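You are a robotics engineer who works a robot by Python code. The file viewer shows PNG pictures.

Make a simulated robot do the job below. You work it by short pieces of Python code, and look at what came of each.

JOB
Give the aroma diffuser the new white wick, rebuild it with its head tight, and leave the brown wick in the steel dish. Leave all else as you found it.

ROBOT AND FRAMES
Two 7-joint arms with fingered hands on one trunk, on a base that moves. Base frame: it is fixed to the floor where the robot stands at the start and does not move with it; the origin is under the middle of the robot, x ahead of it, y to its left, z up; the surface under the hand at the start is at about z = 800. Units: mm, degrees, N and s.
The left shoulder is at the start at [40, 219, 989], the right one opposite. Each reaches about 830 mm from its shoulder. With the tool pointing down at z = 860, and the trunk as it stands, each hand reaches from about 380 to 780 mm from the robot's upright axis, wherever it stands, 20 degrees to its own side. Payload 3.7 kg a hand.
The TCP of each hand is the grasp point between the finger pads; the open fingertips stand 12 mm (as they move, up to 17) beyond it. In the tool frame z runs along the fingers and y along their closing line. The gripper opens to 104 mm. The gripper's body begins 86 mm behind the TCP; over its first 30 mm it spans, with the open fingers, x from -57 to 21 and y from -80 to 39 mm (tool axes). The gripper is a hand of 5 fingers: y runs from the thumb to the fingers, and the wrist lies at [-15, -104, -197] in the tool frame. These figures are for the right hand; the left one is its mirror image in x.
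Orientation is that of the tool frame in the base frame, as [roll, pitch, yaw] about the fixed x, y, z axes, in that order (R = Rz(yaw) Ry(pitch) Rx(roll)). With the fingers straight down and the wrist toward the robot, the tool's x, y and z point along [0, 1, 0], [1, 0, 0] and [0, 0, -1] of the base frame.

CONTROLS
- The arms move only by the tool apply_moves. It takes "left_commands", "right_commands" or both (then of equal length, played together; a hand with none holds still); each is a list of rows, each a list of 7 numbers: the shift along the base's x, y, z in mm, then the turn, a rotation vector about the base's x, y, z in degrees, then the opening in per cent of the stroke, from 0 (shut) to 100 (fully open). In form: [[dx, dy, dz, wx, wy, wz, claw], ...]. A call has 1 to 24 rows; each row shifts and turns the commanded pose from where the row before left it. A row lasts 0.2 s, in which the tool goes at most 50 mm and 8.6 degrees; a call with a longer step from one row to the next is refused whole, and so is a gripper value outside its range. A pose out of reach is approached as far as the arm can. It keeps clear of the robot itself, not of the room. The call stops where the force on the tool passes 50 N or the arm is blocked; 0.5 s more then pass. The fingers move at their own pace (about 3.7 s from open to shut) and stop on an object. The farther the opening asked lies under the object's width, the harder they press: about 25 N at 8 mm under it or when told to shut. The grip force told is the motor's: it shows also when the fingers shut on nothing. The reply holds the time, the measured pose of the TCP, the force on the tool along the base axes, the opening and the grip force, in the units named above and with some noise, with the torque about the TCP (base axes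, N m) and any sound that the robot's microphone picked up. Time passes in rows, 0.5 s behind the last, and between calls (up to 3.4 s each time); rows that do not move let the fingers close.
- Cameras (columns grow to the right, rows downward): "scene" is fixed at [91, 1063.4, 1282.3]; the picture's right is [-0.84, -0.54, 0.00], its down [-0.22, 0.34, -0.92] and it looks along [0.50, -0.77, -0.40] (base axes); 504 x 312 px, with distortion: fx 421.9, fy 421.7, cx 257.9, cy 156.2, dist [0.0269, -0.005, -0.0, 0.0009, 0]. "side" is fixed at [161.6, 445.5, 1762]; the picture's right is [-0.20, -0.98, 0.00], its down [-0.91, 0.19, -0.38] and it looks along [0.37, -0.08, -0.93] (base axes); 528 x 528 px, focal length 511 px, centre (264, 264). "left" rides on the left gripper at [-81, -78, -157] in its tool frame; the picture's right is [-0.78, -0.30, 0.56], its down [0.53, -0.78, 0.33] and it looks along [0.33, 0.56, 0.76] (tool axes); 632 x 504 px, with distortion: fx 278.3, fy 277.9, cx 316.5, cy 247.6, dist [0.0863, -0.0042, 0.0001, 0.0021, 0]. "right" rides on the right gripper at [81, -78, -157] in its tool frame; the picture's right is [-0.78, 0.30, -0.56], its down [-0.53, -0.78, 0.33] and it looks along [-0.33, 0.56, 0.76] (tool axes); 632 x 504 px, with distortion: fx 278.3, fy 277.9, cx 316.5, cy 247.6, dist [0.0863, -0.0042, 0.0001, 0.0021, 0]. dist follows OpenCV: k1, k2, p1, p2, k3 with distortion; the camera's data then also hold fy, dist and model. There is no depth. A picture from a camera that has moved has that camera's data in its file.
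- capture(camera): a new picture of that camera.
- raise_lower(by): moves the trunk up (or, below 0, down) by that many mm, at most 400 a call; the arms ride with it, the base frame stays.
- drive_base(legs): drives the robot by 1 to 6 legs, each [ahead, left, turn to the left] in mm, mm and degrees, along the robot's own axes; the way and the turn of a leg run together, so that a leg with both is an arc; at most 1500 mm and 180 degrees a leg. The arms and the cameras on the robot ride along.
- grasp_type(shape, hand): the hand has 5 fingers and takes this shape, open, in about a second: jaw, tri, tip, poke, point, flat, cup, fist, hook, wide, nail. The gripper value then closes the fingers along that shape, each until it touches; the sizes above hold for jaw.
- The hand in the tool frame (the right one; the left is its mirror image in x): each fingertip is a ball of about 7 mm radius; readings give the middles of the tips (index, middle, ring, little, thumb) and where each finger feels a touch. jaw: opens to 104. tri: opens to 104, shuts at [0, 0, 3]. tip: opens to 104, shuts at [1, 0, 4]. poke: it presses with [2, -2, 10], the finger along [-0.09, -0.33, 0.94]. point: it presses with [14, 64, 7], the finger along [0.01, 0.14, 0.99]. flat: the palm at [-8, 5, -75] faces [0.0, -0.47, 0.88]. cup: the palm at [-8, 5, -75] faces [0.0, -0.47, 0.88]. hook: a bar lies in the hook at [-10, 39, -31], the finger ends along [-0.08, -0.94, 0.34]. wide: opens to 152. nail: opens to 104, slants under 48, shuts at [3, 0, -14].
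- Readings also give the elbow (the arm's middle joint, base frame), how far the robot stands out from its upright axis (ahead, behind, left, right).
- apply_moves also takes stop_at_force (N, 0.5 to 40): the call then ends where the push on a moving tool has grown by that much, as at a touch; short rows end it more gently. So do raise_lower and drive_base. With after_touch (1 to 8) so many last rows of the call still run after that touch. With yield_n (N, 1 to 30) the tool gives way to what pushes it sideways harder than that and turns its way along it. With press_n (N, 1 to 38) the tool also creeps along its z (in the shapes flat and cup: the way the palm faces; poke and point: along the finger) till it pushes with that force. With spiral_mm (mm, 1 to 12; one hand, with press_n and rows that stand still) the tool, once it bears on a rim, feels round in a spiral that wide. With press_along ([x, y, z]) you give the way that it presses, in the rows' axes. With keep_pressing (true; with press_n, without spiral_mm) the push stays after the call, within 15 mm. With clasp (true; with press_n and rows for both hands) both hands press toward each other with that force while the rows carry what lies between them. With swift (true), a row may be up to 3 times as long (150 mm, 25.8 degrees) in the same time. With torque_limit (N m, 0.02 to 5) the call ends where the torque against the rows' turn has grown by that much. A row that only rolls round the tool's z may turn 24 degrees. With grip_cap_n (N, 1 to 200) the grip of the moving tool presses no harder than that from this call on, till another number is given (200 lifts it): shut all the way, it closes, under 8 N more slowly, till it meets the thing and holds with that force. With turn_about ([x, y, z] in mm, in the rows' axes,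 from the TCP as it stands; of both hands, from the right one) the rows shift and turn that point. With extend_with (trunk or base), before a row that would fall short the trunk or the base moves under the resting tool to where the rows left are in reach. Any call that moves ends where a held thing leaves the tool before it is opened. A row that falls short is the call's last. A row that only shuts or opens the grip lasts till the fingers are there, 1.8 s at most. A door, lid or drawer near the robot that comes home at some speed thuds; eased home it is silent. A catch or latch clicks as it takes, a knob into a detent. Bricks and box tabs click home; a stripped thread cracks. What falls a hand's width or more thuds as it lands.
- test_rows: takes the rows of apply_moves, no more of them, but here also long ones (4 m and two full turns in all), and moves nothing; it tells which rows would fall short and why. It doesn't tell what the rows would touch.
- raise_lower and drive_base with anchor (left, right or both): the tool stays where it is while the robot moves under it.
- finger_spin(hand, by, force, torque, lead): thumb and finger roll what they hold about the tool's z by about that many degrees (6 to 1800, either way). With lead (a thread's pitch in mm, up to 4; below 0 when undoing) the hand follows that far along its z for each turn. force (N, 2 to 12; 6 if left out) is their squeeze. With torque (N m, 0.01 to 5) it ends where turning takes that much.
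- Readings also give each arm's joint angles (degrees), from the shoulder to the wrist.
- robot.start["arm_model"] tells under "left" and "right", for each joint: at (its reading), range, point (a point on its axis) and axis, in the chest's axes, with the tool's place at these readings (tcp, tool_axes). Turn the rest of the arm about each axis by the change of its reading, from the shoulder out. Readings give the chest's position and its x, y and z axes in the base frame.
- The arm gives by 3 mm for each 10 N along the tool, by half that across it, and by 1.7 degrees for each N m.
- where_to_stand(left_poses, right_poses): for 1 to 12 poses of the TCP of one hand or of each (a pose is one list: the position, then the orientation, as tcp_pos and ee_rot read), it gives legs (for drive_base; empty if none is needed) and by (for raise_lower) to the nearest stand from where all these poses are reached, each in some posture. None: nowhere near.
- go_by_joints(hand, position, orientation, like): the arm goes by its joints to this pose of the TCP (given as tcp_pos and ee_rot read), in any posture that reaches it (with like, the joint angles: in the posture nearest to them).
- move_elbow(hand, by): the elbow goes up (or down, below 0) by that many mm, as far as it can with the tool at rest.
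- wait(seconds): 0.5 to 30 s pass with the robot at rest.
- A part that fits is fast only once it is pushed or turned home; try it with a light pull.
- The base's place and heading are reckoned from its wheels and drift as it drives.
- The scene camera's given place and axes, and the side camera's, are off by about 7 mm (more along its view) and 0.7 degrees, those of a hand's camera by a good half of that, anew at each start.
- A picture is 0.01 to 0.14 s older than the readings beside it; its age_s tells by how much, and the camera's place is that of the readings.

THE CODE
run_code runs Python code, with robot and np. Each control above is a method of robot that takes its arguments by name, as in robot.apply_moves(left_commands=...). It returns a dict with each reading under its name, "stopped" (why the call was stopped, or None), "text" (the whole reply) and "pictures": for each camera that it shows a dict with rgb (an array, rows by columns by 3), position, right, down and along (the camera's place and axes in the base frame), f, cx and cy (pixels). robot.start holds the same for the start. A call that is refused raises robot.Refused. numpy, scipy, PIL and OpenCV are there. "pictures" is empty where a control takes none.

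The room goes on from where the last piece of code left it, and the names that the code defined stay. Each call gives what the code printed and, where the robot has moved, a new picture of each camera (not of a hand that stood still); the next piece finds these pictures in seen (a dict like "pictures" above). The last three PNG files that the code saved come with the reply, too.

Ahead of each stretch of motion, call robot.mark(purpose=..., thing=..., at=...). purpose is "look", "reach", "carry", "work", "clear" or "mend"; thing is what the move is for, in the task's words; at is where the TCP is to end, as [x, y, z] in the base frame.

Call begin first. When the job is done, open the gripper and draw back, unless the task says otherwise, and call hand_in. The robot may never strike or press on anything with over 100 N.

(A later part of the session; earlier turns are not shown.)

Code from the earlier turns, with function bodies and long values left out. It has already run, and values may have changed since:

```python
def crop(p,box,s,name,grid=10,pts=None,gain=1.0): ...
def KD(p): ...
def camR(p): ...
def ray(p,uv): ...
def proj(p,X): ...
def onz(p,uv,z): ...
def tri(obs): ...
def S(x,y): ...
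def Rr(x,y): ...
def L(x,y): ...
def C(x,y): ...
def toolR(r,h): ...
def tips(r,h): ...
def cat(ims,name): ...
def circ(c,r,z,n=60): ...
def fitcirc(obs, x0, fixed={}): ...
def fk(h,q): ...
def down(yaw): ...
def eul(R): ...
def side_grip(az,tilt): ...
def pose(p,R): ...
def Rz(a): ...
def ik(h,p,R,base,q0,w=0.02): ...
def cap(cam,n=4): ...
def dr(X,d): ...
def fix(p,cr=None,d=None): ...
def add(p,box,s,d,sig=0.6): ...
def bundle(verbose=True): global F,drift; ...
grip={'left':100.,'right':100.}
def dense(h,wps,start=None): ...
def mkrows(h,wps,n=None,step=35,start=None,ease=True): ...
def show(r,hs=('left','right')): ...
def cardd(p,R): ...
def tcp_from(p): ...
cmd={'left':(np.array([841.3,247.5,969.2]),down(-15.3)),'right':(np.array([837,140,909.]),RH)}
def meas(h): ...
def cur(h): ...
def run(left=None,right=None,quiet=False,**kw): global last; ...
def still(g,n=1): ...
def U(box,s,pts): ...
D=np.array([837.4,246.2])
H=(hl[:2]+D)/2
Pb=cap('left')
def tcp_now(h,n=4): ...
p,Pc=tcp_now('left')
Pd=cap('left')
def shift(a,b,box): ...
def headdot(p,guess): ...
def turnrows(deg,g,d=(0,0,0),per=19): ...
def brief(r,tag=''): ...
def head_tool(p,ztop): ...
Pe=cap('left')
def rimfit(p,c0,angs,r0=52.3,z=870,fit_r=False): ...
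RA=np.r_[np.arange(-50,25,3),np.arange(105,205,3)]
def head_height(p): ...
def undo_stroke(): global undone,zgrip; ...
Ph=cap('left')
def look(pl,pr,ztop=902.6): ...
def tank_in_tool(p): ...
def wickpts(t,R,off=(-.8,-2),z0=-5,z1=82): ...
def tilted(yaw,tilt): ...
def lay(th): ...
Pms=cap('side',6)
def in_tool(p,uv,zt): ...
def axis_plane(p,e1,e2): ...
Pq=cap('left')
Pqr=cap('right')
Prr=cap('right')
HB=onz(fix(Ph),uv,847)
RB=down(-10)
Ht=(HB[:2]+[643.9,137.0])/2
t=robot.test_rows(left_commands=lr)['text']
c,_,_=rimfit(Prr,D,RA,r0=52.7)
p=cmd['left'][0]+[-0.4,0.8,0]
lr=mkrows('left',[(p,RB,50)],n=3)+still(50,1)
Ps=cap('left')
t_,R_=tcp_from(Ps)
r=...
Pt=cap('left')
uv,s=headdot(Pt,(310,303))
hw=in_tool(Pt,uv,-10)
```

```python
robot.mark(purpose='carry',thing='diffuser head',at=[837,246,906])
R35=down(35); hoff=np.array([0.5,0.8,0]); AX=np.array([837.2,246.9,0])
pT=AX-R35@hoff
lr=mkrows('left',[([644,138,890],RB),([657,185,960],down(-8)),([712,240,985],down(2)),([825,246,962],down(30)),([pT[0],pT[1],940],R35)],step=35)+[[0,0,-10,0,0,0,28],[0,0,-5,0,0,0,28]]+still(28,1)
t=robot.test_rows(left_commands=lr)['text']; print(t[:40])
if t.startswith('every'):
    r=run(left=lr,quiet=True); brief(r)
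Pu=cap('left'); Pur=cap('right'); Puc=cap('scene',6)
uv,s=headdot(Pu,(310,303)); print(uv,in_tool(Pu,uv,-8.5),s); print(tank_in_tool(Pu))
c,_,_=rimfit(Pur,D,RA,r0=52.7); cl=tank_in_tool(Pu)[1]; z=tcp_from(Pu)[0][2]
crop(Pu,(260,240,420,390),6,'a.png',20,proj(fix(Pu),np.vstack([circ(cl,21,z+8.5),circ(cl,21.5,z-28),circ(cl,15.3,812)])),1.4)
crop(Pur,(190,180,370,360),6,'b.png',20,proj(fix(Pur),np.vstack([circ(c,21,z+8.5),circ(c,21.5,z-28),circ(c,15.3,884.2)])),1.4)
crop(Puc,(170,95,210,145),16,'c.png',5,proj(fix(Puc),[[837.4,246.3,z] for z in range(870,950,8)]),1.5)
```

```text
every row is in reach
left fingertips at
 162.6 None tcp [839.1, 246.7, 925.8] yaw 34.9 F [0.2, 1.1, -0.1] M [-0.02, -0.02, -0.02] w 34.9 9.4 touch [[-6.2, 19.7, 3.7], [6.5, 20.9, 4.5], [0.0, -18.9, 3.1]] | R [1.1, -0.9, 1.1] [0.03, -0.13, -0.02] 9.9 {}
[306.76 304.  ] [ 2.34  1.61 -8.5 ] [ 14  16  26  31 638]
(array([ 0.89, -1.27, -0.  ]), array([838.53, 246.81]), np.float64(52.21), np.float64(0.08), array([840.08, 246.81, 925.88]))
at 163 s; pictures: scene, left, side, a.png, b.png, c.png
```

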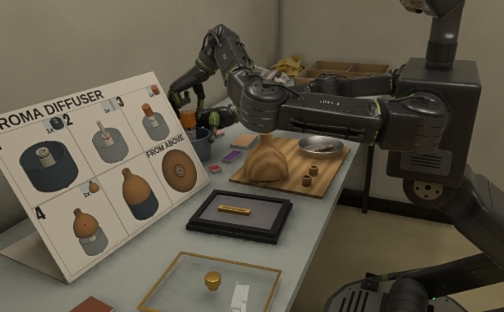

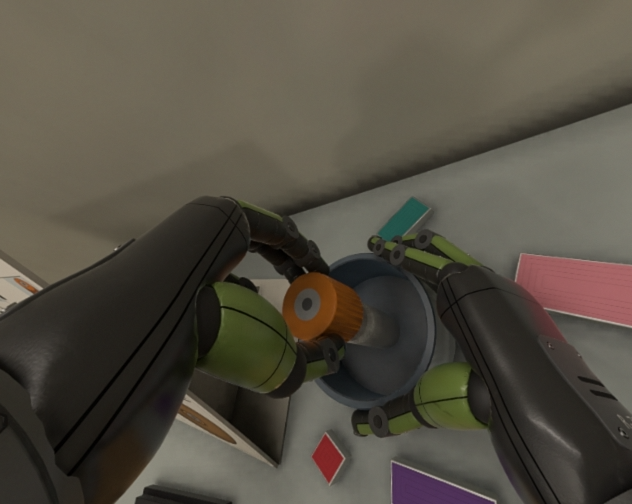

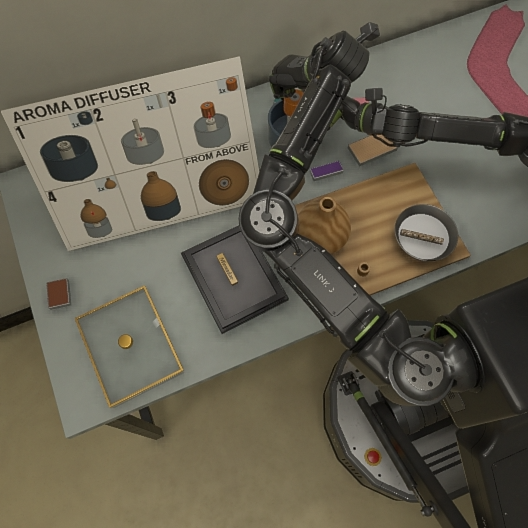

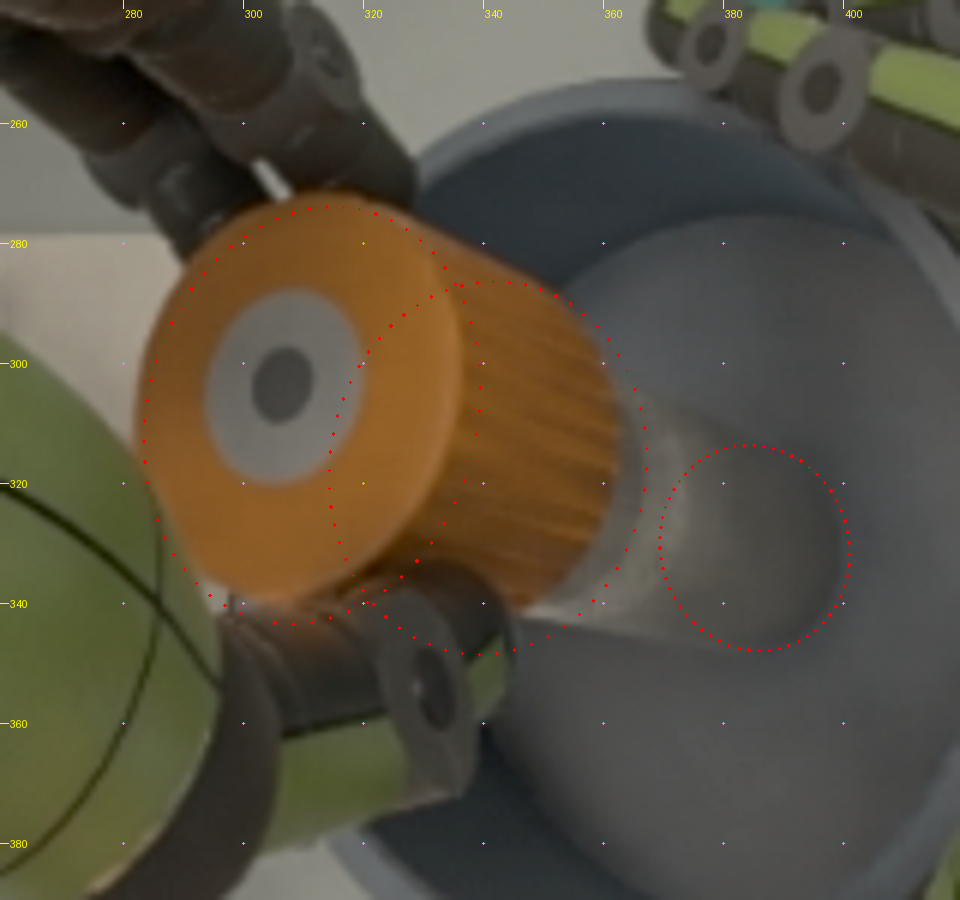

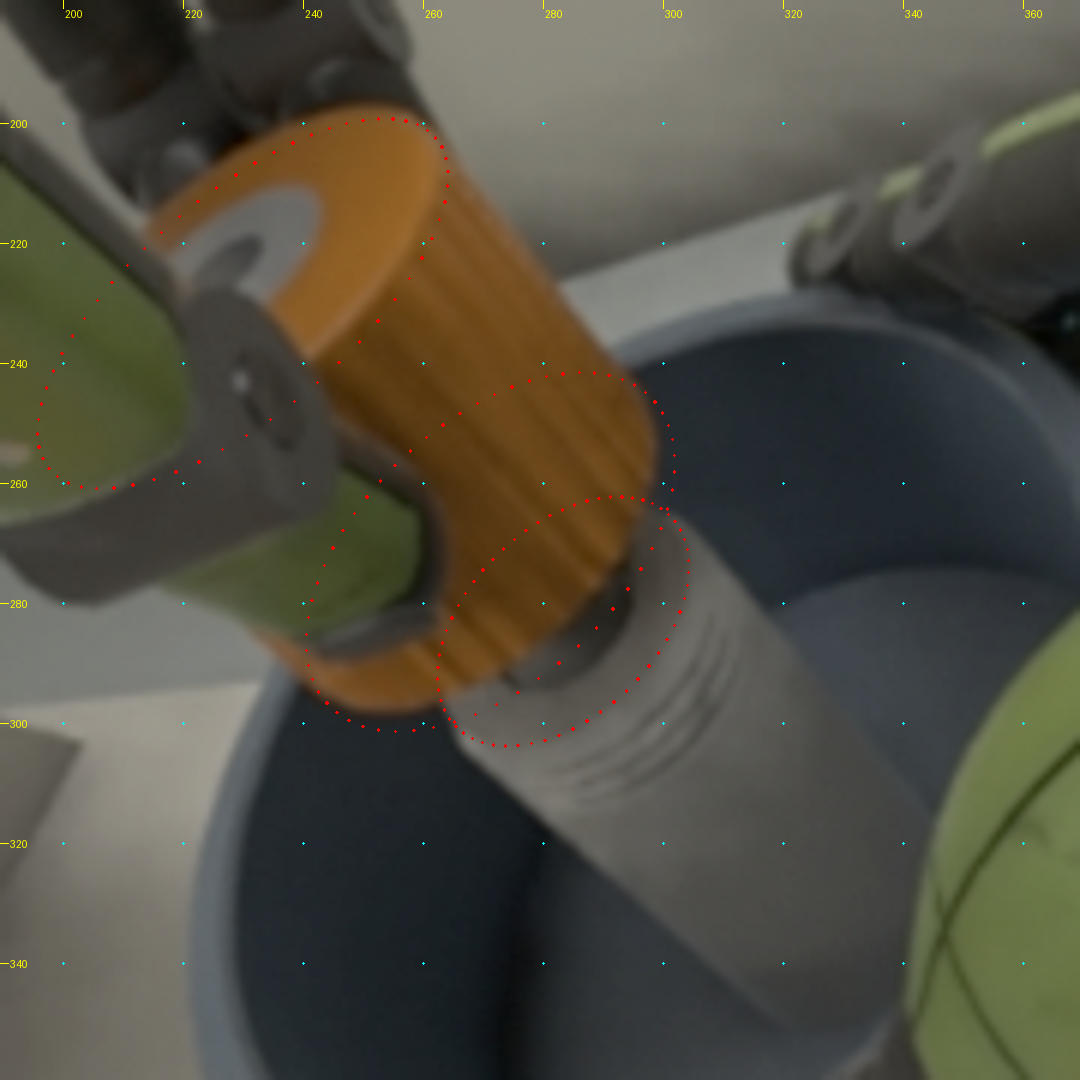

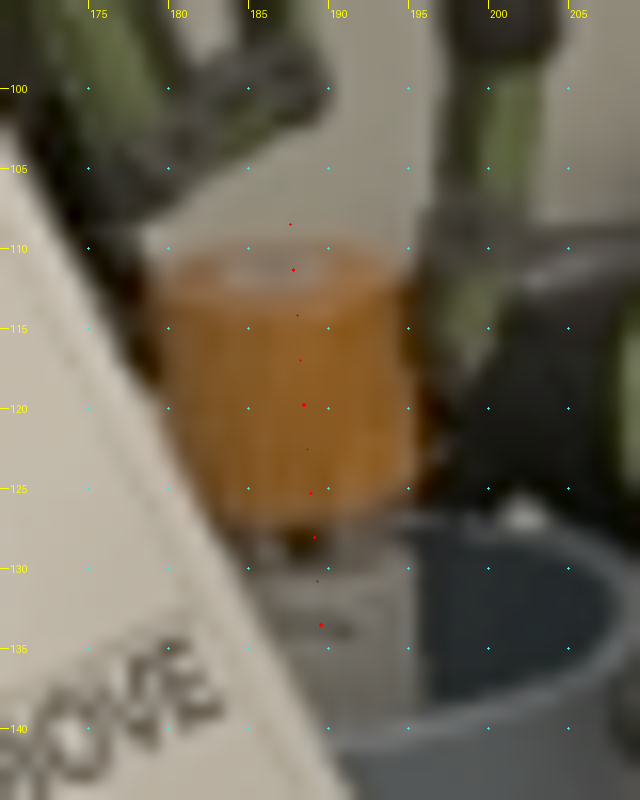

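```python
def head_err(p,zt):
    uv,s=headdot(p,(308,303)); h=in_tool(p,uv,zt); o=tank_in_tool(p); return (h-o[0])[:2]
for p,zt in((Pb,908.5),(Pc,908.5),(Pd,909.5),(Pe,909.5)): print('bias',head_err(p,tcp_from(p)[0][2]-zt))
e=head_err(Pu,-9); print(e, R35@np.r_[e,0])
r=run(left=[[-0.4,-1.7,-5,0,0,0,28],[0,0,-5,0,0,0,28]]+still(28,1),quiet=True); brief(r)
Pv=cap('left'); Pvr=cap('right'); e=head_err(Pv,-9); print(e,R35@np.r_[e,0],tcp_from(Pv)[0],cmd['left'][0])
c,_,_=rimfit(Pvr,D,RA,r0=52.7); cl=tank_in_tool(Pv)[1]; z=tcp_from(Pv)[0][2]
crop(Pv,(260,240,420,390),6,'a.png',20,proj(fix(Pv),np.vstack([circ(cl,21,z+9),circ(cl,21,z-27.5),circ(cl,15.3,812)])),1.4)
crop(Pvr,(190,180,370,360),6,'b.png',20,proj(fix(Pvr),np.vstack([circ(c,21,z+9),circ(c,21,z-27.5),circ(c,15.3,884.2)])),1.4)
```

```text
bias [0.24 0.16]
bias [0.37 0.16]
bias [ 0.77 -0.4 ]
bias [0.78 0.09]
[1.17 2.63] [1.48 2.46 0.  ]
 163.6 None tcp [838.4, 245.9, 914.8] yaw 34.9 F [0.2, -0.6, -0.3] M [-0.01, 0.03, 0.02] w 34.9 9.5 touch [[-6.3, 20.2, 4.2], [6.7, 20.6, 4.8], [0.6, -19.4, 3.3]] | R [1.9, -1.2, 0.3] [0.05, -0.17, -0.02] 9.8 {}
[-4.54  3.06] [ 5.11 -1.96  0.  ] [837.82 246.24 916.05] [836.43 244.33 915.  ]
at 164 s; pictures: scene, left, side, a.png, b.png
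```

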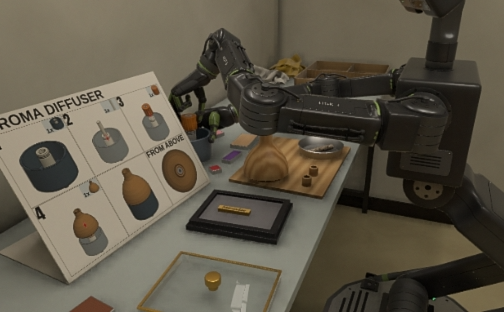

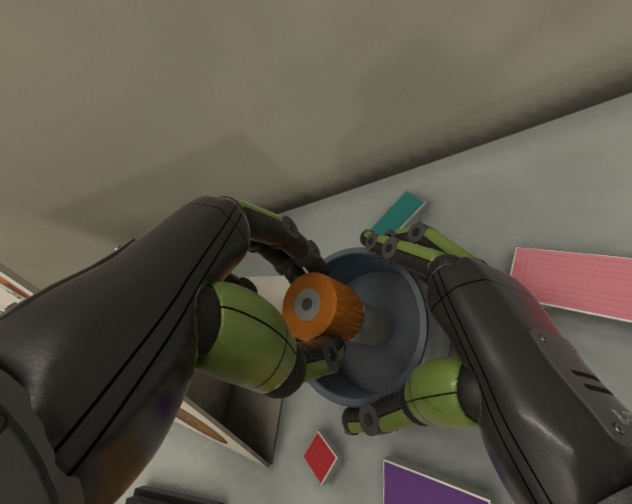

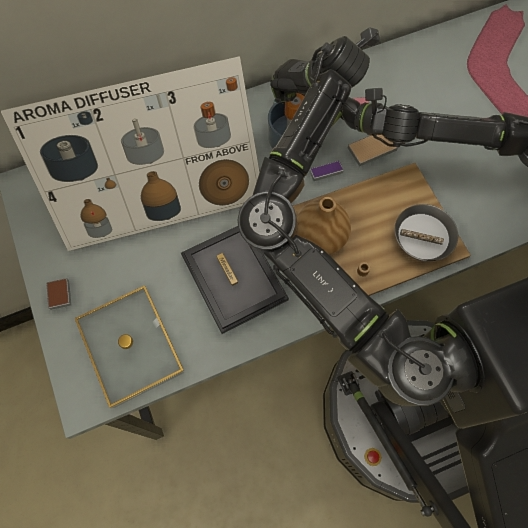

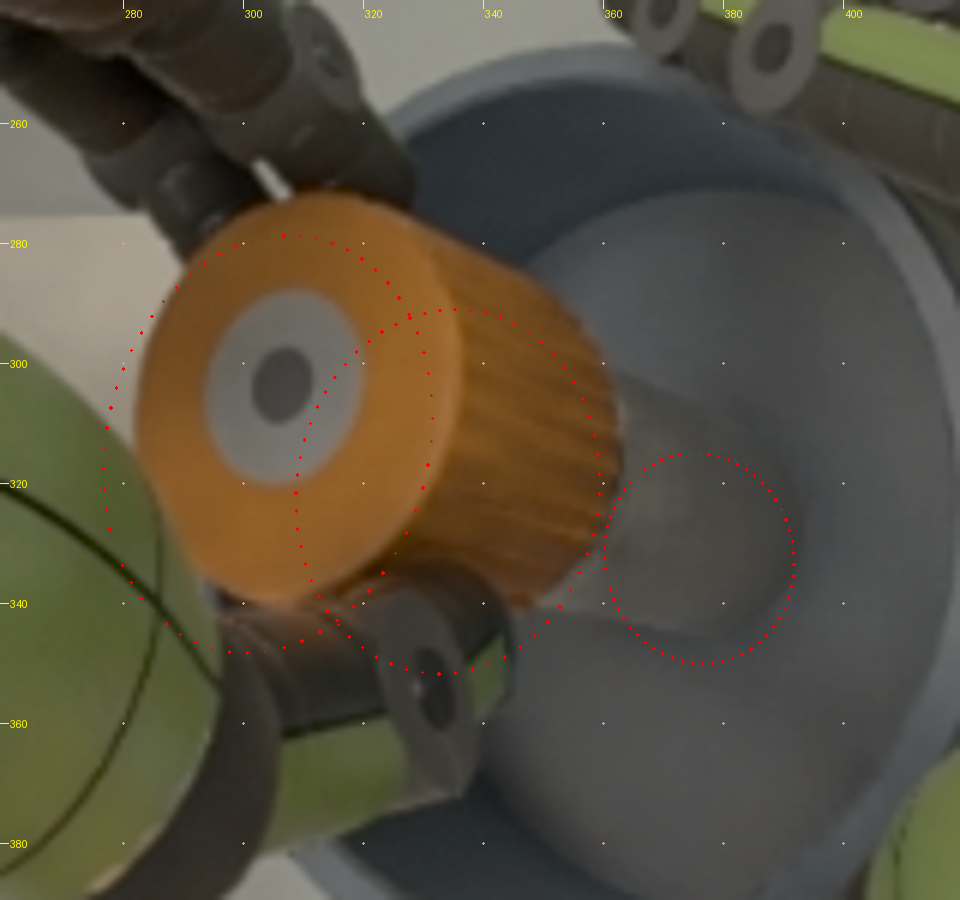

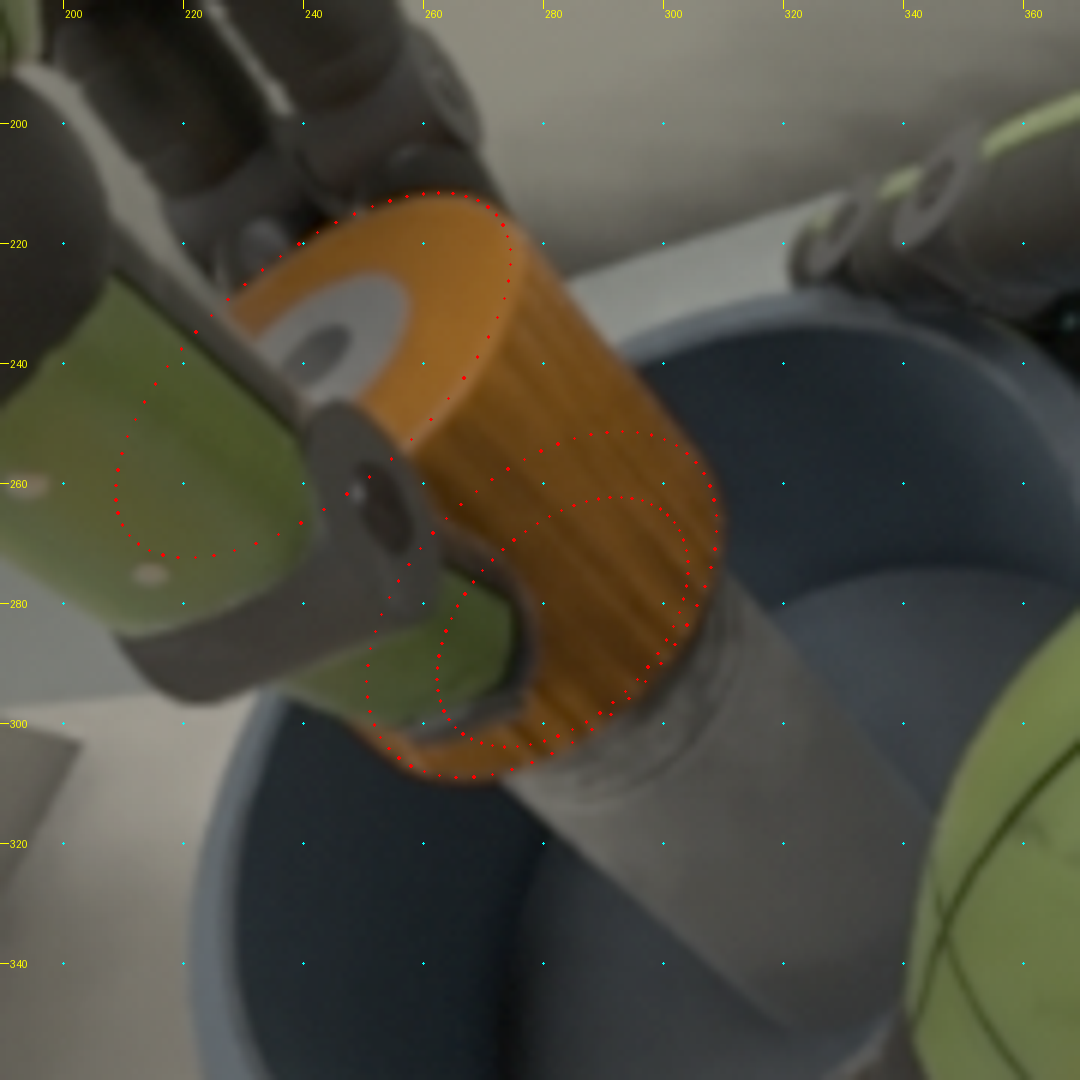

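```python
def tank_in_tool(p):
    t,R=tcp_from(p); yaw=np.degrees(np.arctan2(R[1,1],R[0,1]))
    A=yaw+np.r_[np.arange(-200,-2,3)]
    best=None
    for dx,dy in[(0,0),(2,0),(-2,0),(0,2),(0,-2)]:
        c,rr,e=rimfit(p,H+[dx,dy],A,r0=52.1,fit_r=True); sc=e+0.1*abs(rr-52.1)
        if best is None or sc<best[0]: best=(sc,c,rr,e)
    _,c,rr,e=best
    return R.T@(np.r_[c,t[2]]-t),c,round(rr,2),round(e,2),t
for p,zt in((Pb,908.5),(Pc,908.5),(Pd,909.5),(Pe,909.5)): print('bias',head_err(p,tcp_from(p)[0][2]-zt))
for p in(Pu,Pv):
    e=head_err(p,-9); print(tank_in_tool(p),e,R35@np.r_[e,0])
```

```text
bias [0.31 0.17]
bias [0.32 0.18]
bias [ 0.6  -0.28]
bias [0.74 0.09]
(array([ 1.12, -1.32, -0.  ]), array([838.35, 246.98]), np.float64(52.39), np.float64(0.13), array([840.08, 246.81, 925.88])) [0.93 2.68] [1.66 2.3  0.  ]
(array([2.45, 1.22, 0.  ]), array([837.42, 248.95]), np.float64(52.53), np.float64(0.18), array([837.82, 246.24, 916.05])) [-0.41  0.15] [ 0.35 -0.25  0.  ]
at 164 s; pictures: none, as the robot has not moved
```

```python
r=run(left=[[-0.3,0.5,-1.5,0,0,0,28]]+[[0,0,-1.5,0,0,0,28]]*8,stop_at_force=3,quiet=True); brief(r)
Pw=cap('left'); Pwr=cap('right'); e=head_err(Pw,-9); print(e,R35@np.r_[e,0],tank_in_tool(Pw))
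c,_,_=rimfit(Pwr,D,RA,r0=52.7); cl=tank_in_tool(Pw)[1]; z=914.7-9
crop(Pw,(260,240,420,390),6,'a.png',20,proj(fix(Pw),np.vstack([circ(cl,21,z+9),circ(cl,21,z-27.5),circ(cl,15.3,812)])),1.4)
crop(Pwr,(190,180,370,360),6,'b.png',20,proj(fix(Pwr),np.vstack([circ(c,21,z+9),circ(c,21,z-27.5)])),1.4)
```

```text
165.9 stopped in row 9 (left hand): the force on the tool changed by as much as was asked; the commanded pose now lies on the row's line, as far along as the tool got tcp [838.1, 244.4, 904.8] yaw 34.9 F [-1.3, 0.5, 1.4] M [0.02, 0.0, -0.04] w 34.6 8.9 touch [[-6.1, 18.8, 3.8], [7.0, 19.7, 3.1], [-0.6, -20.7, 3.3]] | R [0.8, 0.0, 0.1] [0.02, -0.11, 0.02] 9.7 {}
[-0.27 -0.4 ] [-0.17 -0.45  0.  ] (array([2.63, 1.24, 0.  ]), array([837.33, 248.11]), np.float64(52.36), np.float64(0.16), array([837.81, 245.24, 905.77]))
at 166 s; pictures: scene, left, side, a.png, b.png
```

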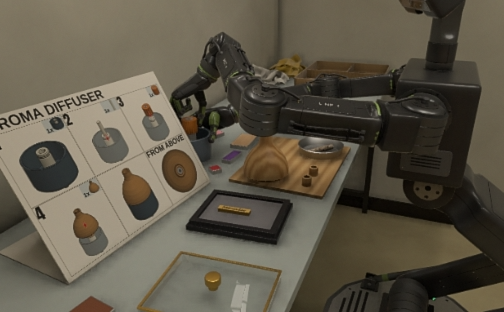

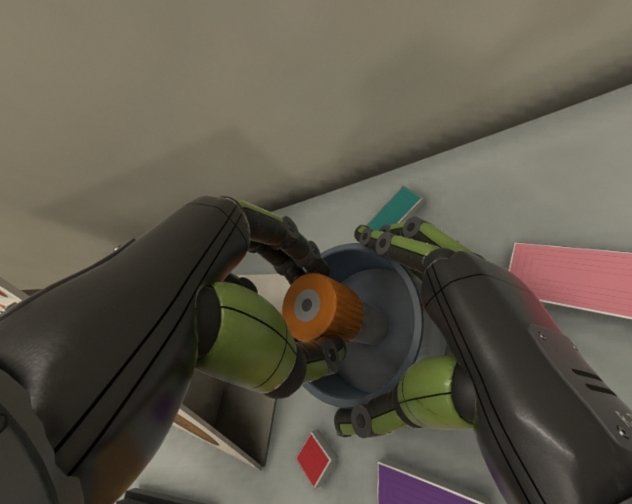

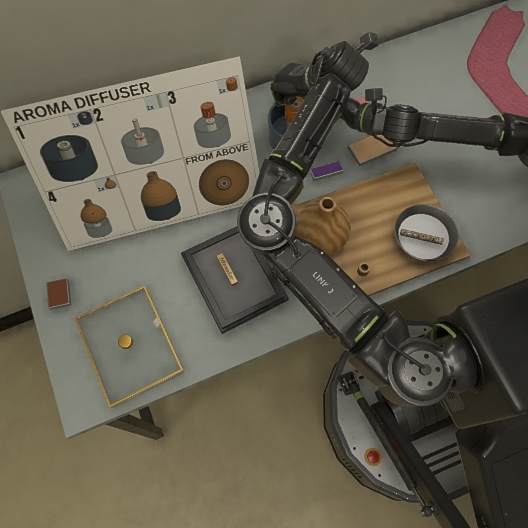

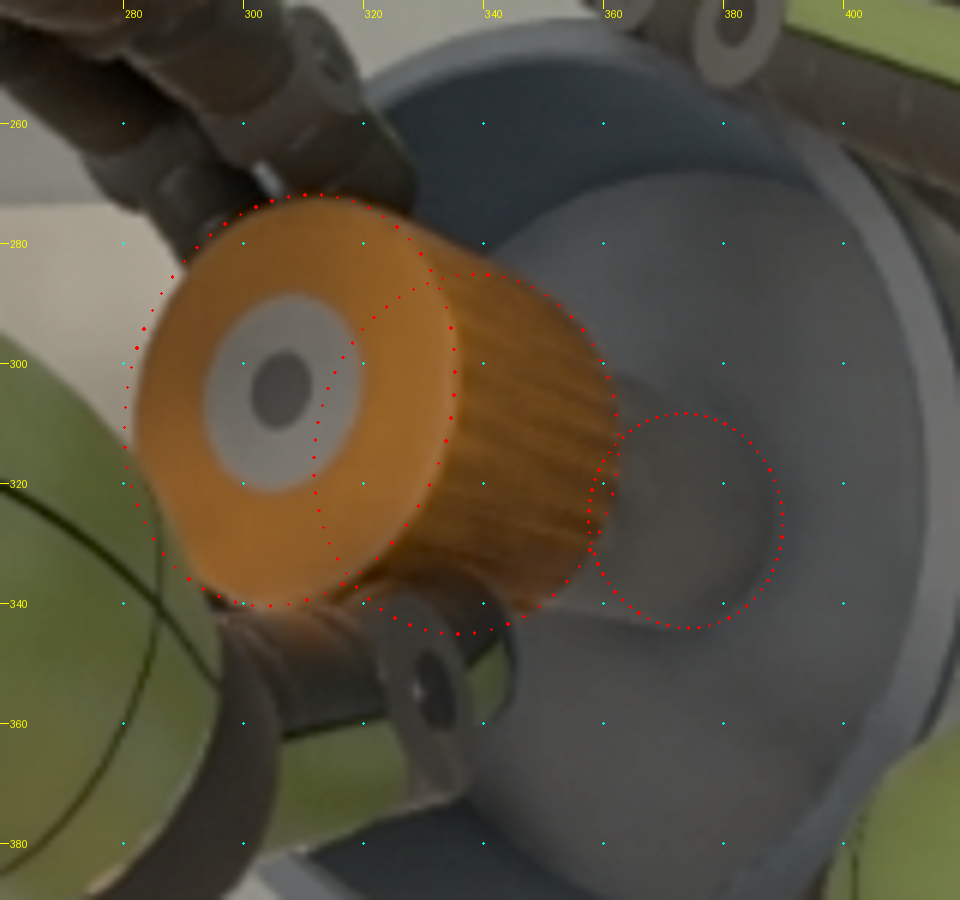

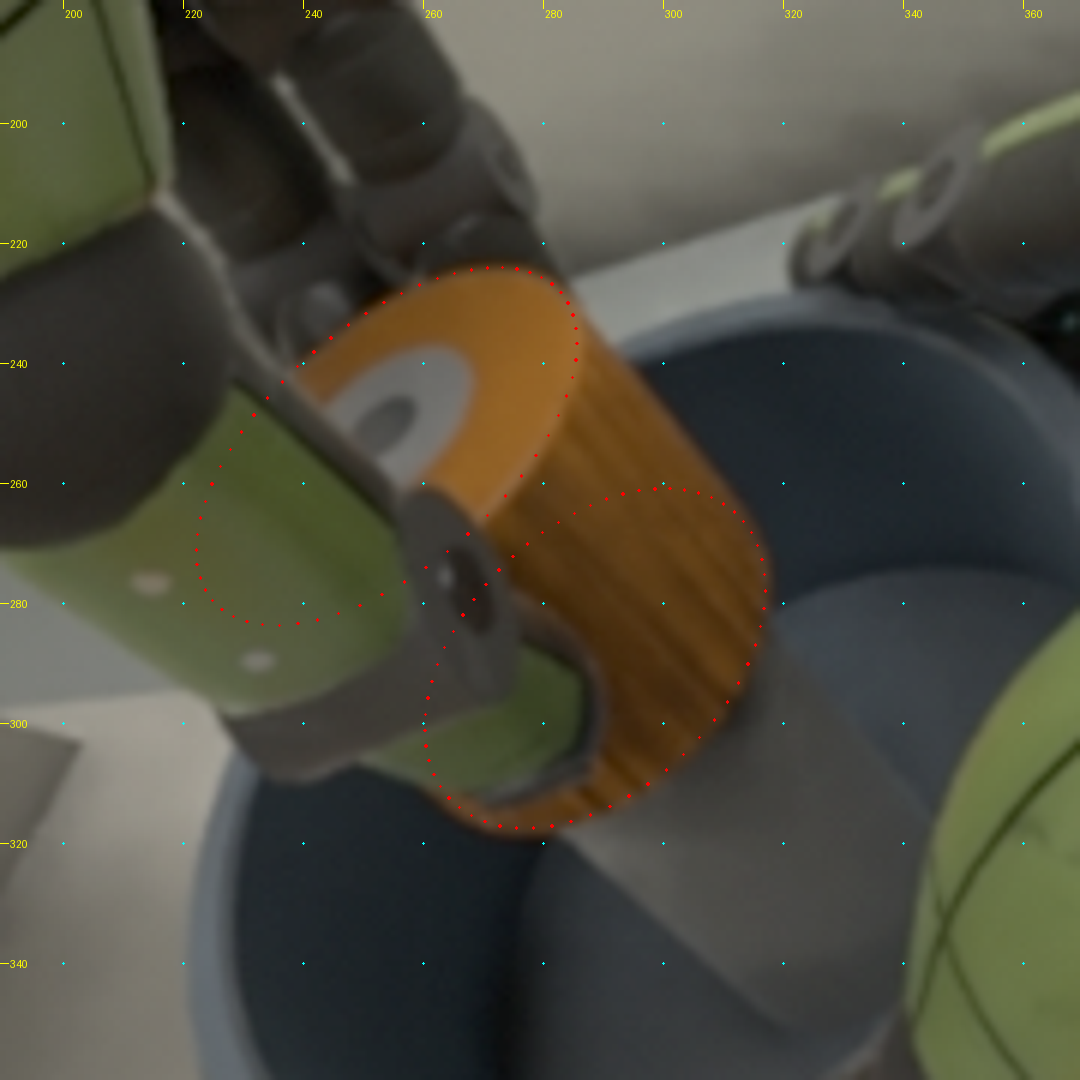

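```python
cmd['left']=(np.array([836.1,244.8,905.2]),R35)
robot.mark(purpose='work',thing='diffuser head (screw on)',at=[837,246.5,899])
r=run(left=turnrows(-70,28,(-0.6,1.4,-1.3),per=12)+still(28,2),torque_limit=0.15,quiet=True); brief(r,'turn')
done=70
Px=cap('left'); Pxr=cap('right'); print(head_height(Pxr),head_err(Px,-9),tank_in_tool(Px))
c,_,_=rimfit(Pxr,D,RA,r0=52.7)
crop(Pxr,(190,180,370,360),6,'b.png',20,proj(fix(Pxr),np.vstack([circ(c,21,914.1),circ(c,21,877.6)])),1.4)
```

```text
turn 167.6 None tcp [836.7, 245.9, 905.1] yaw -35.4 F [-3.34, 0.42, 1.78] M [0.05, 0.04, 0.04] w 34.6 9.3 touch [[-7.7, 19.4, 4.4], [6.6, 18.8, 3.2], [0.0, -21.1, 3.2]] | R [-0.2, -1.7, 0.2] [0.01, -0.05, -0.06] 10.6 {}
(np.float64(914.59), array([836.4 , 246.96]), np.float64(0.19), array([ 0.05, -0.05]), np.int32(566)) [-0.63 -0.97] (array([2.32, 1.44, 0.01]), array([837.46, 246.79]), np.float64(52.42), np.float64(0.11), array([834.94, 245.73, 907.35]))
at 168 s; pictures: scene, left, side, b.png
```

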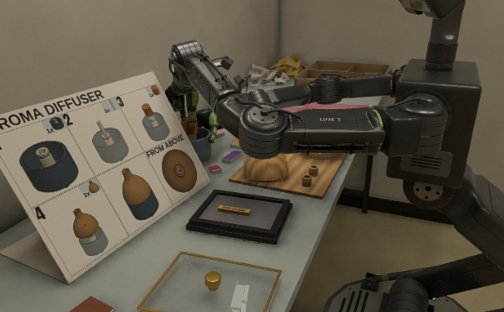

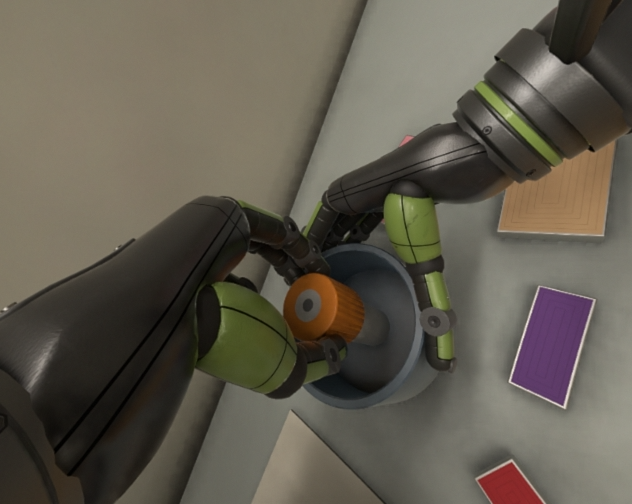

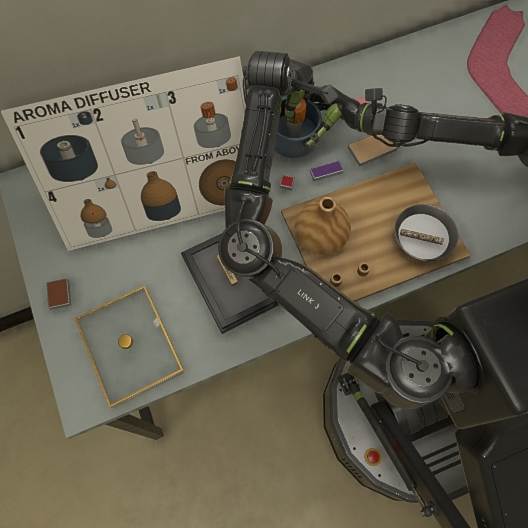

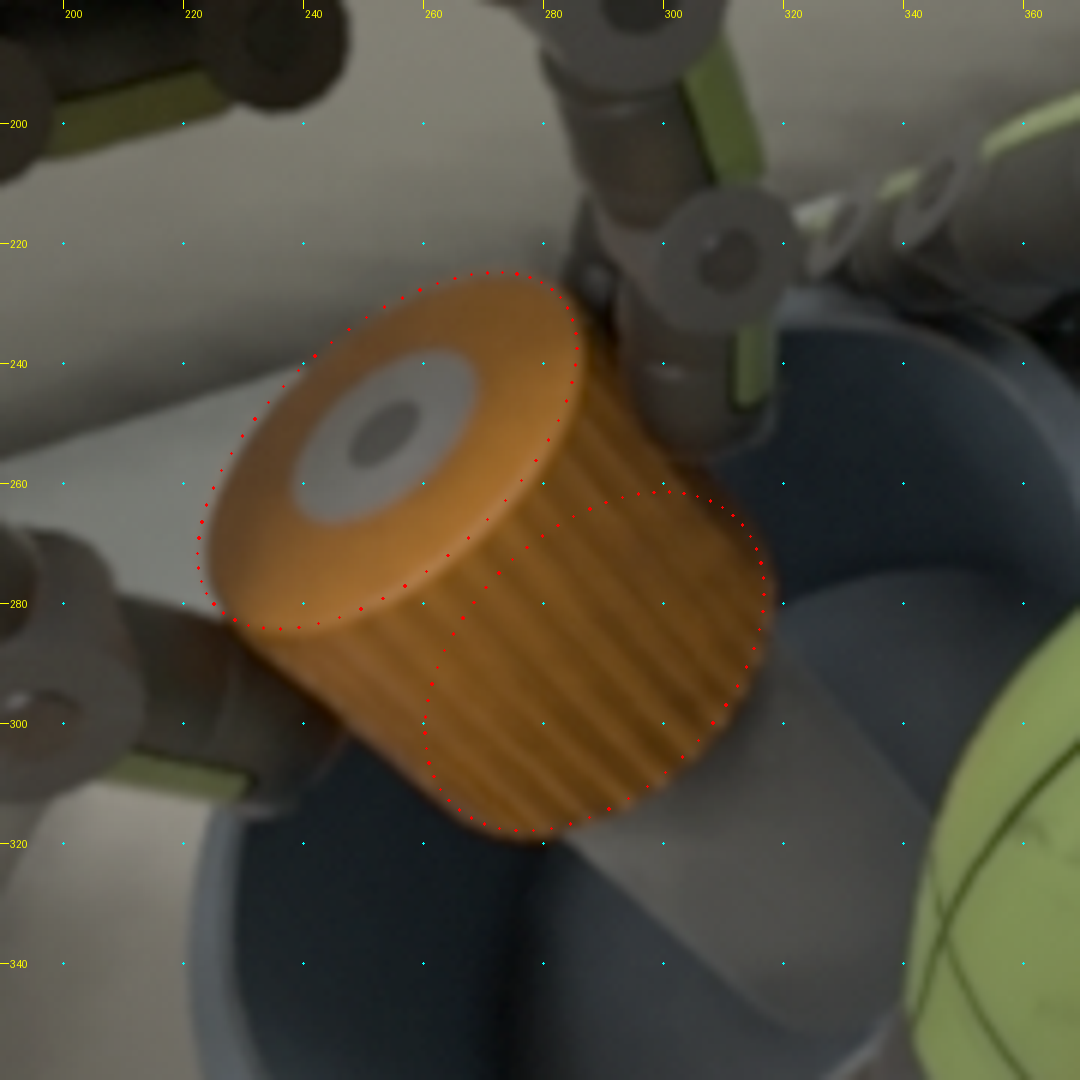

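```python
hprev=914.59
def tighten(limit=0.15,cap_n=10,per=19):
    global done,hprev
    p=cmd['left'][0]; y0=np.degrees(np.arctan2(cmd['left'][1][1,1],cmd['left'][1][0,1]))
    d=np.array([836.7,245.6,hprev-10.0])-p
    r=run(left=still(50,1)+turnrows(40-y0,50,d),quiet=True); brief(r,'back')
    if r['stopped']: return 'stop'
    r=run(left=still(28,2)+turnrows(-75,28,(-1.2,0.8,-1.1),per=per),grip_cap_n=cap_n,torque_limit=limit,quiet=True); brief(r,'turn')
    done+=40-(r['left_ee_rot'][2]-90)
    if r['stopped']: return 'stop'
    pr=cap('right',2); hh=head_height(pr); print('   done',round(done),'height',hh[0],hh[1],hh[3])
    dh=hprev-hh[0]; hprev=hh[0]
    if dh<0.25: return 'not sinking'
    if np.linalg.norm(r['left_force'])>7: return 'force'
for i in range(4):
    o=tighten()
    if o: break
print(o)
```

```text
back 170.2 None tcp [837.3, 245.9, 906.4] yaw 40.2 F [0.4, -0.1, 0.1] M [-0.03, -0.01, 0.0] w 52.5 0.1 touch [] | R [0.0, -0.8, 1.0] [0.0, -0.1, 0.03] 10.3 {}
turn 172.8 None tcp [836.2, 245.0, 905.0] yaw -35.3 F [-2.3, -0.7, 2.4] M [0.01, 0.02, 0.05] w 35.0 10.3 touch [[-5.5, 18.5, 4.3], [6.5, 19.5, 4.0], [-2.0, -21.8, 2.8]] | R [0.6, -0.8, 1.1] [0.0, -0.08, -0.01] 9.9 {}
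   done 145 height 913.94 [836.45 246.91] [-0.08  0.08]
back 175.5 None tcp [838.5, 244.7, 904.2] yaw 39.9 F [-0.2, -0.3, 0.2] M [0.02, 0.02, 0.04] w 52.1 0.1 touch [] | R [0.0, -0.6, 1.1] [-0.02, -0.13, 0.01] 10.2 {}
turn 178.0 None tcp [836.8, 245.9, 903.1] yaw -35.2 F [-1.1, -1.7, 0.6] M [0.0, -0.01, 0.03] w 33.8 9.9 touch [[-7.6, 18.1, 4.3], [6.7, 19.9, 4.7], [-1.5, -20.8, 3.3]] | R [0.9, -0.3, 0.2] [-0.01, -0.15, -0.06] 9.4 {}
   done 220 height 913.35 [836.38 246.88] [-0.01  0.01]
back 180.2 None tcp [838.4, 244.4, 903.5] yaw 40.1 F [0.2, 0.4, -0.1] M [0.01, -0.01, 0.01] w 52.3 0.0 touch [] | R [-0.7, -0.8, 1.1] [0.05, -0.1, 0.02] 9.6 {}
turn 182.7 None tcp [836.6, 245.4, 902.9] yaw -35.2 F [-1.4, -1.7, 0.4] M [-0.01, 0.02, 0.05] w 33.7 8.5 touch [[-7.0, 18.5, 3.9], [8.2, 18.7, 4.0], [-0.7, -20.9, 2.7]] | R [-0.3, -0.8, 0.7] [0.01, -0.09, -0.06] 10.1 {}
   done 296 height 912.79 [836.36 246.94] [ 0.05 -0.05]
back 185.0 None tcp [838.3, 245.8, 904.3] yaw 40.2 F [0.8, -0.1, -0.4] M [-0.04, 0.02, -0.01] w 52.5 0.1 touch [] | R [0.7, -1.5, 1.6] [-0.01, -0.1, 0.01] 9.8 {}
turn 187.5 None tcp [837.1, 245.0, 902.5] yaw -35.2 F [-0.3, -1.3, -0.2] M [0.01, 0.03, -0.01] w 35.2 9.7 touch [[-8.5, 18.3, 3.4], [8.0, 19.1, 3.0], [0.3, -21.3, 3.5]] | R [0.5, -1.6, 0.3] [-0.02, -0.12, -0.03] 9.8 {}
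   done 371 height 912.1 [836.44 246.91] [-0.01  0.01]
None
at 187 s; pictures: scene, left, side
```

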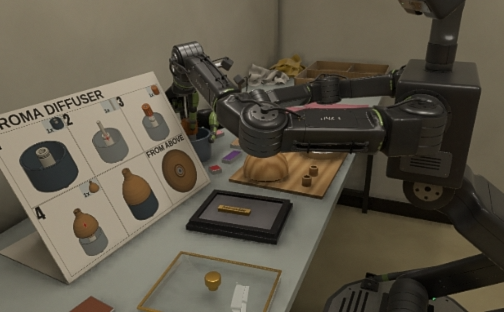

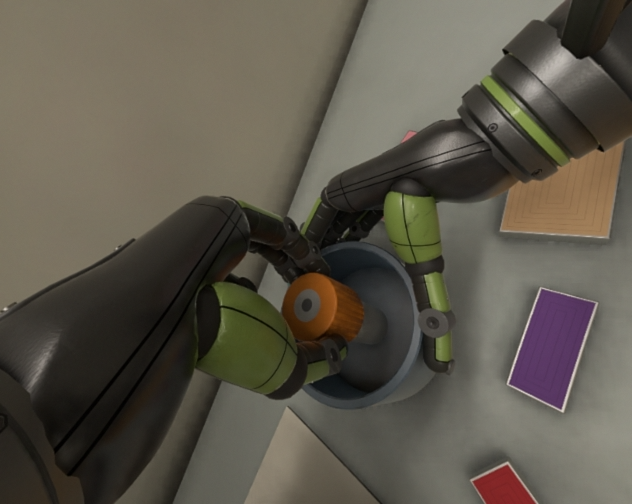

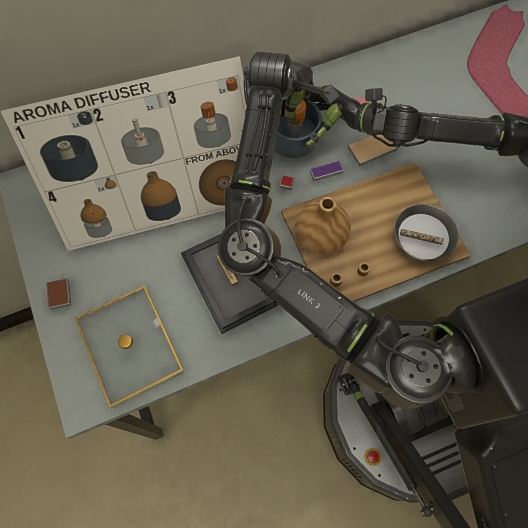

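```python
for i in range(4):
    o=tighten(per=19 if hprev>910.6 else 12)
    if o: break
print(o)
```

```text
back 189.6 None tcp [838.3, 244.5, 902.3] yaw 40.0 F [-0.2, 0.3, 0.8] M [-0.01, -0.01, -0.03] w 52.3 0.0 touch [] | R [0.2, -1.1, 0.6] [0.02, -0.1, 0.01] 10.5 {}
turn 192.1 None tcp [837.2, 243.8, 901.4] yaw -35.4 F [-2.1, -2.7, -0.2] M [-0.01, 0.01, 0.05] w 34.1 10.7 touch [[-7.0, 18.1, 4.5], [7.4, 17.9, 4.4], [-0.5, -22.9, 2.8]] | R [2.2, 1.3, 1.3] [-0.02, -0.13, -0.01] 10.5 {}
   done 446 height 911.5 [836.37 246.79] [ 0. -0.]
back 194.2 None tcp [837.7, 244.0, 901.0] yaw 40.0 F [0.5, 0.1, -0.3] M [-0.03, 0.01, -0.03] w 52.5 0.1 touch [] | R [-0.2, -1.7, 0.7] [0.01, -0.08, -0.03] 9.7 {}
turn 196.7 None tcp [837.1, 245.4, 900.3] yaw -35.1 F [-2.9, -1.8, 0.0] M [0.01, 0.03, 0.06] w 34.4 9.9 touch [[-5.3, 18.8, 4.1], [8.0, 19.8, 4.0], [-1.5, -21.3, 2.1]] | R [1.3, -0.2, 0.9] [0.02, -0.13, -0.02] 10.5 {}
   done 521 height 910.93 [836.35 246.94] [ 0.04 -0.04]
back 198.8 None tcp [836.7, 245.2, 901.4] yaw 39.9 F [-0.1, 0.3, 0.5] M [-0.01, 0.01, 0.02] w 51.8 0.0 touch [] | R [0.3, -1.9, 1.1] [0.0, -0.11, 0.03] 9.6 {}
turn 201.3 None tcp [836.0, 244.7, 898.6] yaw -35.0 F [-1.2, -0.6, 0.8] M [0.0, -0.01, 0.07] w 36.2 10.4 touch [[-7.1, 18.8, 3.9], [7.2, 19.8, 2.8], [-1.6, -21.0, 3.7]] | R [1.2, -2.3, 1.0] [0.0, -0.11, 0.03] 9.7 {}
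   done 596 height 910.34 [836.32 246.8 ] [ 0.15 -0.15]
back 203.6 None tcp [838.1, 245.6, 898.7] yaw 40.3 F [-0.1, -0.5, 0.0] M [-0.01, -0.01, 0.0] w 52.1 0.1 touch [] | R [0.6, -0.9, 0.5] [0.0, -0.16, -0.01] 9.8 {}
turn 206.7 None tcp [836.8, 244.6, 898.4] yaw -35.1 F [-0.8, -0.6, 1.7] M [-0.01, 0.02, 0.04] w 34.2 9.7 touch [[-6.8, 19.5, 4.0], [6.9, 20.2, 3.6], [0.2, -20.3, 2.8]] | R [1.2, -0.5, 0.8] [0.01, -0.11, 0.0] 9.9 {}
   done 672 height 909.61 [836.33 246.88] [-0.04  0.04]
None
at 207 s; pictures: scene, left, side
```

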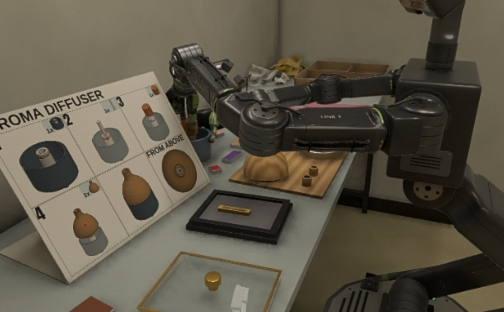

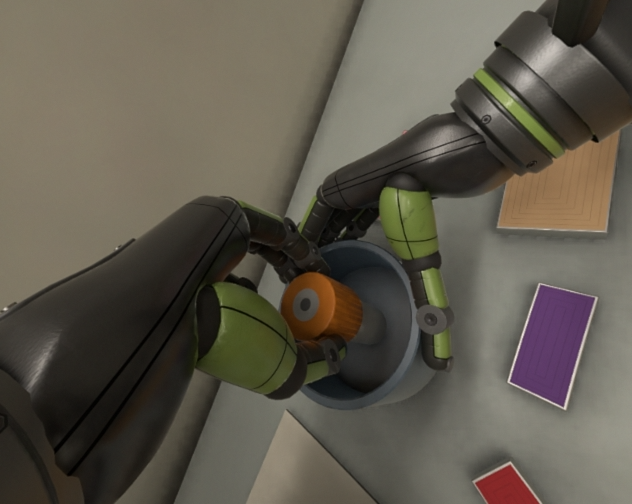

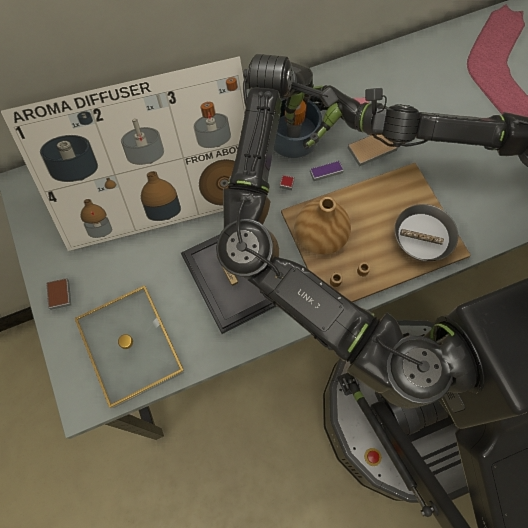

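```python
p=cmd['left'][0]; d=np.array([836.5,245.4,hprev-10.0])-p
r=run(left=still(50,1)+turnrows(75,50,d),quiet=True); brief(r,'back')
c0=cmd['left']
r=run(left=still(26,2)+turnrows(-24,26,(-0.4,0.2,-0.3),per=8)+turnrows(-51,26,(-0.9,0.4,-0.6),per=3),grip_cap_n=14,torque_limit=0.2,quiet=True); brief(r,'turn')
print(r['text'])
Py=cap('left'); Pyr=cap('right',6); print(head_height(Pyr))
crop(Pyr,(190,180,370,360),6,'b.png',20,None,1.4)
```

```text
back 208.8 None tcp [837.1, 245.9, 898.4] yaw 40.0 F [0.0, -0.3, 0.2] M [0.0, 0.02, -0.03] w 51.9 0.0 touch [] | R [0.5, -0.3, 0.7] [-0.03, -0.15, 0.01] 9.8 {}
turn 214.6 stopped in row 19 (left hand): the torque grew by the amount asked; the commanded pose is now the measured one tcp [836.3, 244.4, 897.8] yaw -21.1 F [-0.2, -0.9, 0.2] M [0.02, -0.02, 0.2] w 34.8 14.2 touch [[-7.5, 18.7, 4.3], [7.4, 19.8, 3.8], [-1.1, -20.2, 3.4]] | R [0.7, -1.0, 1.3] [-0.02, -0.08, 0.03] 9.8 {}
clock: 214.6
left_tcp_pos: [836.3, 244.4, 897.8]
left_ee_rot: [179.9, 0.4, 68.9]
left_force: [-0.2, -0.9, 0.2]
left_moment: [0.02, -0.02, 0.2]
left_width: 34.8
left_finger_force: 14.2
left_shape: tri
left_fingertips: [[-9.0, 23.9, 4.7], [8.2, 25.0, 4.8], [25.5, -5.1, -65.3], [37.3, -6.5, -69.9], [-0.9, -26.1, 3.1]]
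left_touch: [[-7.5, 18.7, 4.3], [7.4, 19.8, 3.8], -, -, [-1.1, -20.2, 3.4]]
left_joint angles: [94.1, 35.5, -75.7, 73.9, 83.8, -70.0, 8.0]
left_elbow: [485.3, 417.8, 1012.2]
right_tcp_pos: [843.1, 239.3, 859.8]
right_ee_rot: [177.9, -65.0, 91.3]
right_force: [0.7, -1.0, 1.3]
right_moment: [-0.02, -0.08, 0.03]
right_width: 118.3
right_finger_force: 9.8
right_shape: wide
right_fingertips: [[6.3, 60.6, 1.5], [-11.5, 56.9, 4.7], [-27.7, 54.0, 0.7], [-43.5, 52.7, -16.7], [0.3, -70.9, -5.9]]
right_touch: [[6.2, 47.5, -13.5], [-9.3, 51.2, 5.7], [-26.5, 48.0, 2.6], -, [-1.6, -54.5, -25.8]]
right_joint angles: [76.6, 11.8, -80.7, 77.5, -150.5, 33.1, -56.8]
right_elbow: [637.3, -221.3, 917.2]
left joints allow a turn about the tool's z of: [60.0, -120.0]
trunk travel left (down, up): [-224.0, 247.0]
robot x, y, heading: [248.5, -23.4, 9.5]
stands out: [701.0, 427.0, 462.0, 332.0]
chest position: [249.4, -17.1, 987.4]
chest axes: [[0.9856, 0.1688, -0.0023], [-0.1688, 0.9856, -0.0007], [0.0022, 0.0011, 1.0]]
stopped in row 19 (left hand): the torque grew by the amount asked; the commanded pose is now the measured one
(np.float64(909.26), array([837.34, 247.09]), np.float64(0.29), array([-0.45,  0.44]), np.int32(550))
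at 215 s; pictures: scene, left, side, b.png
```

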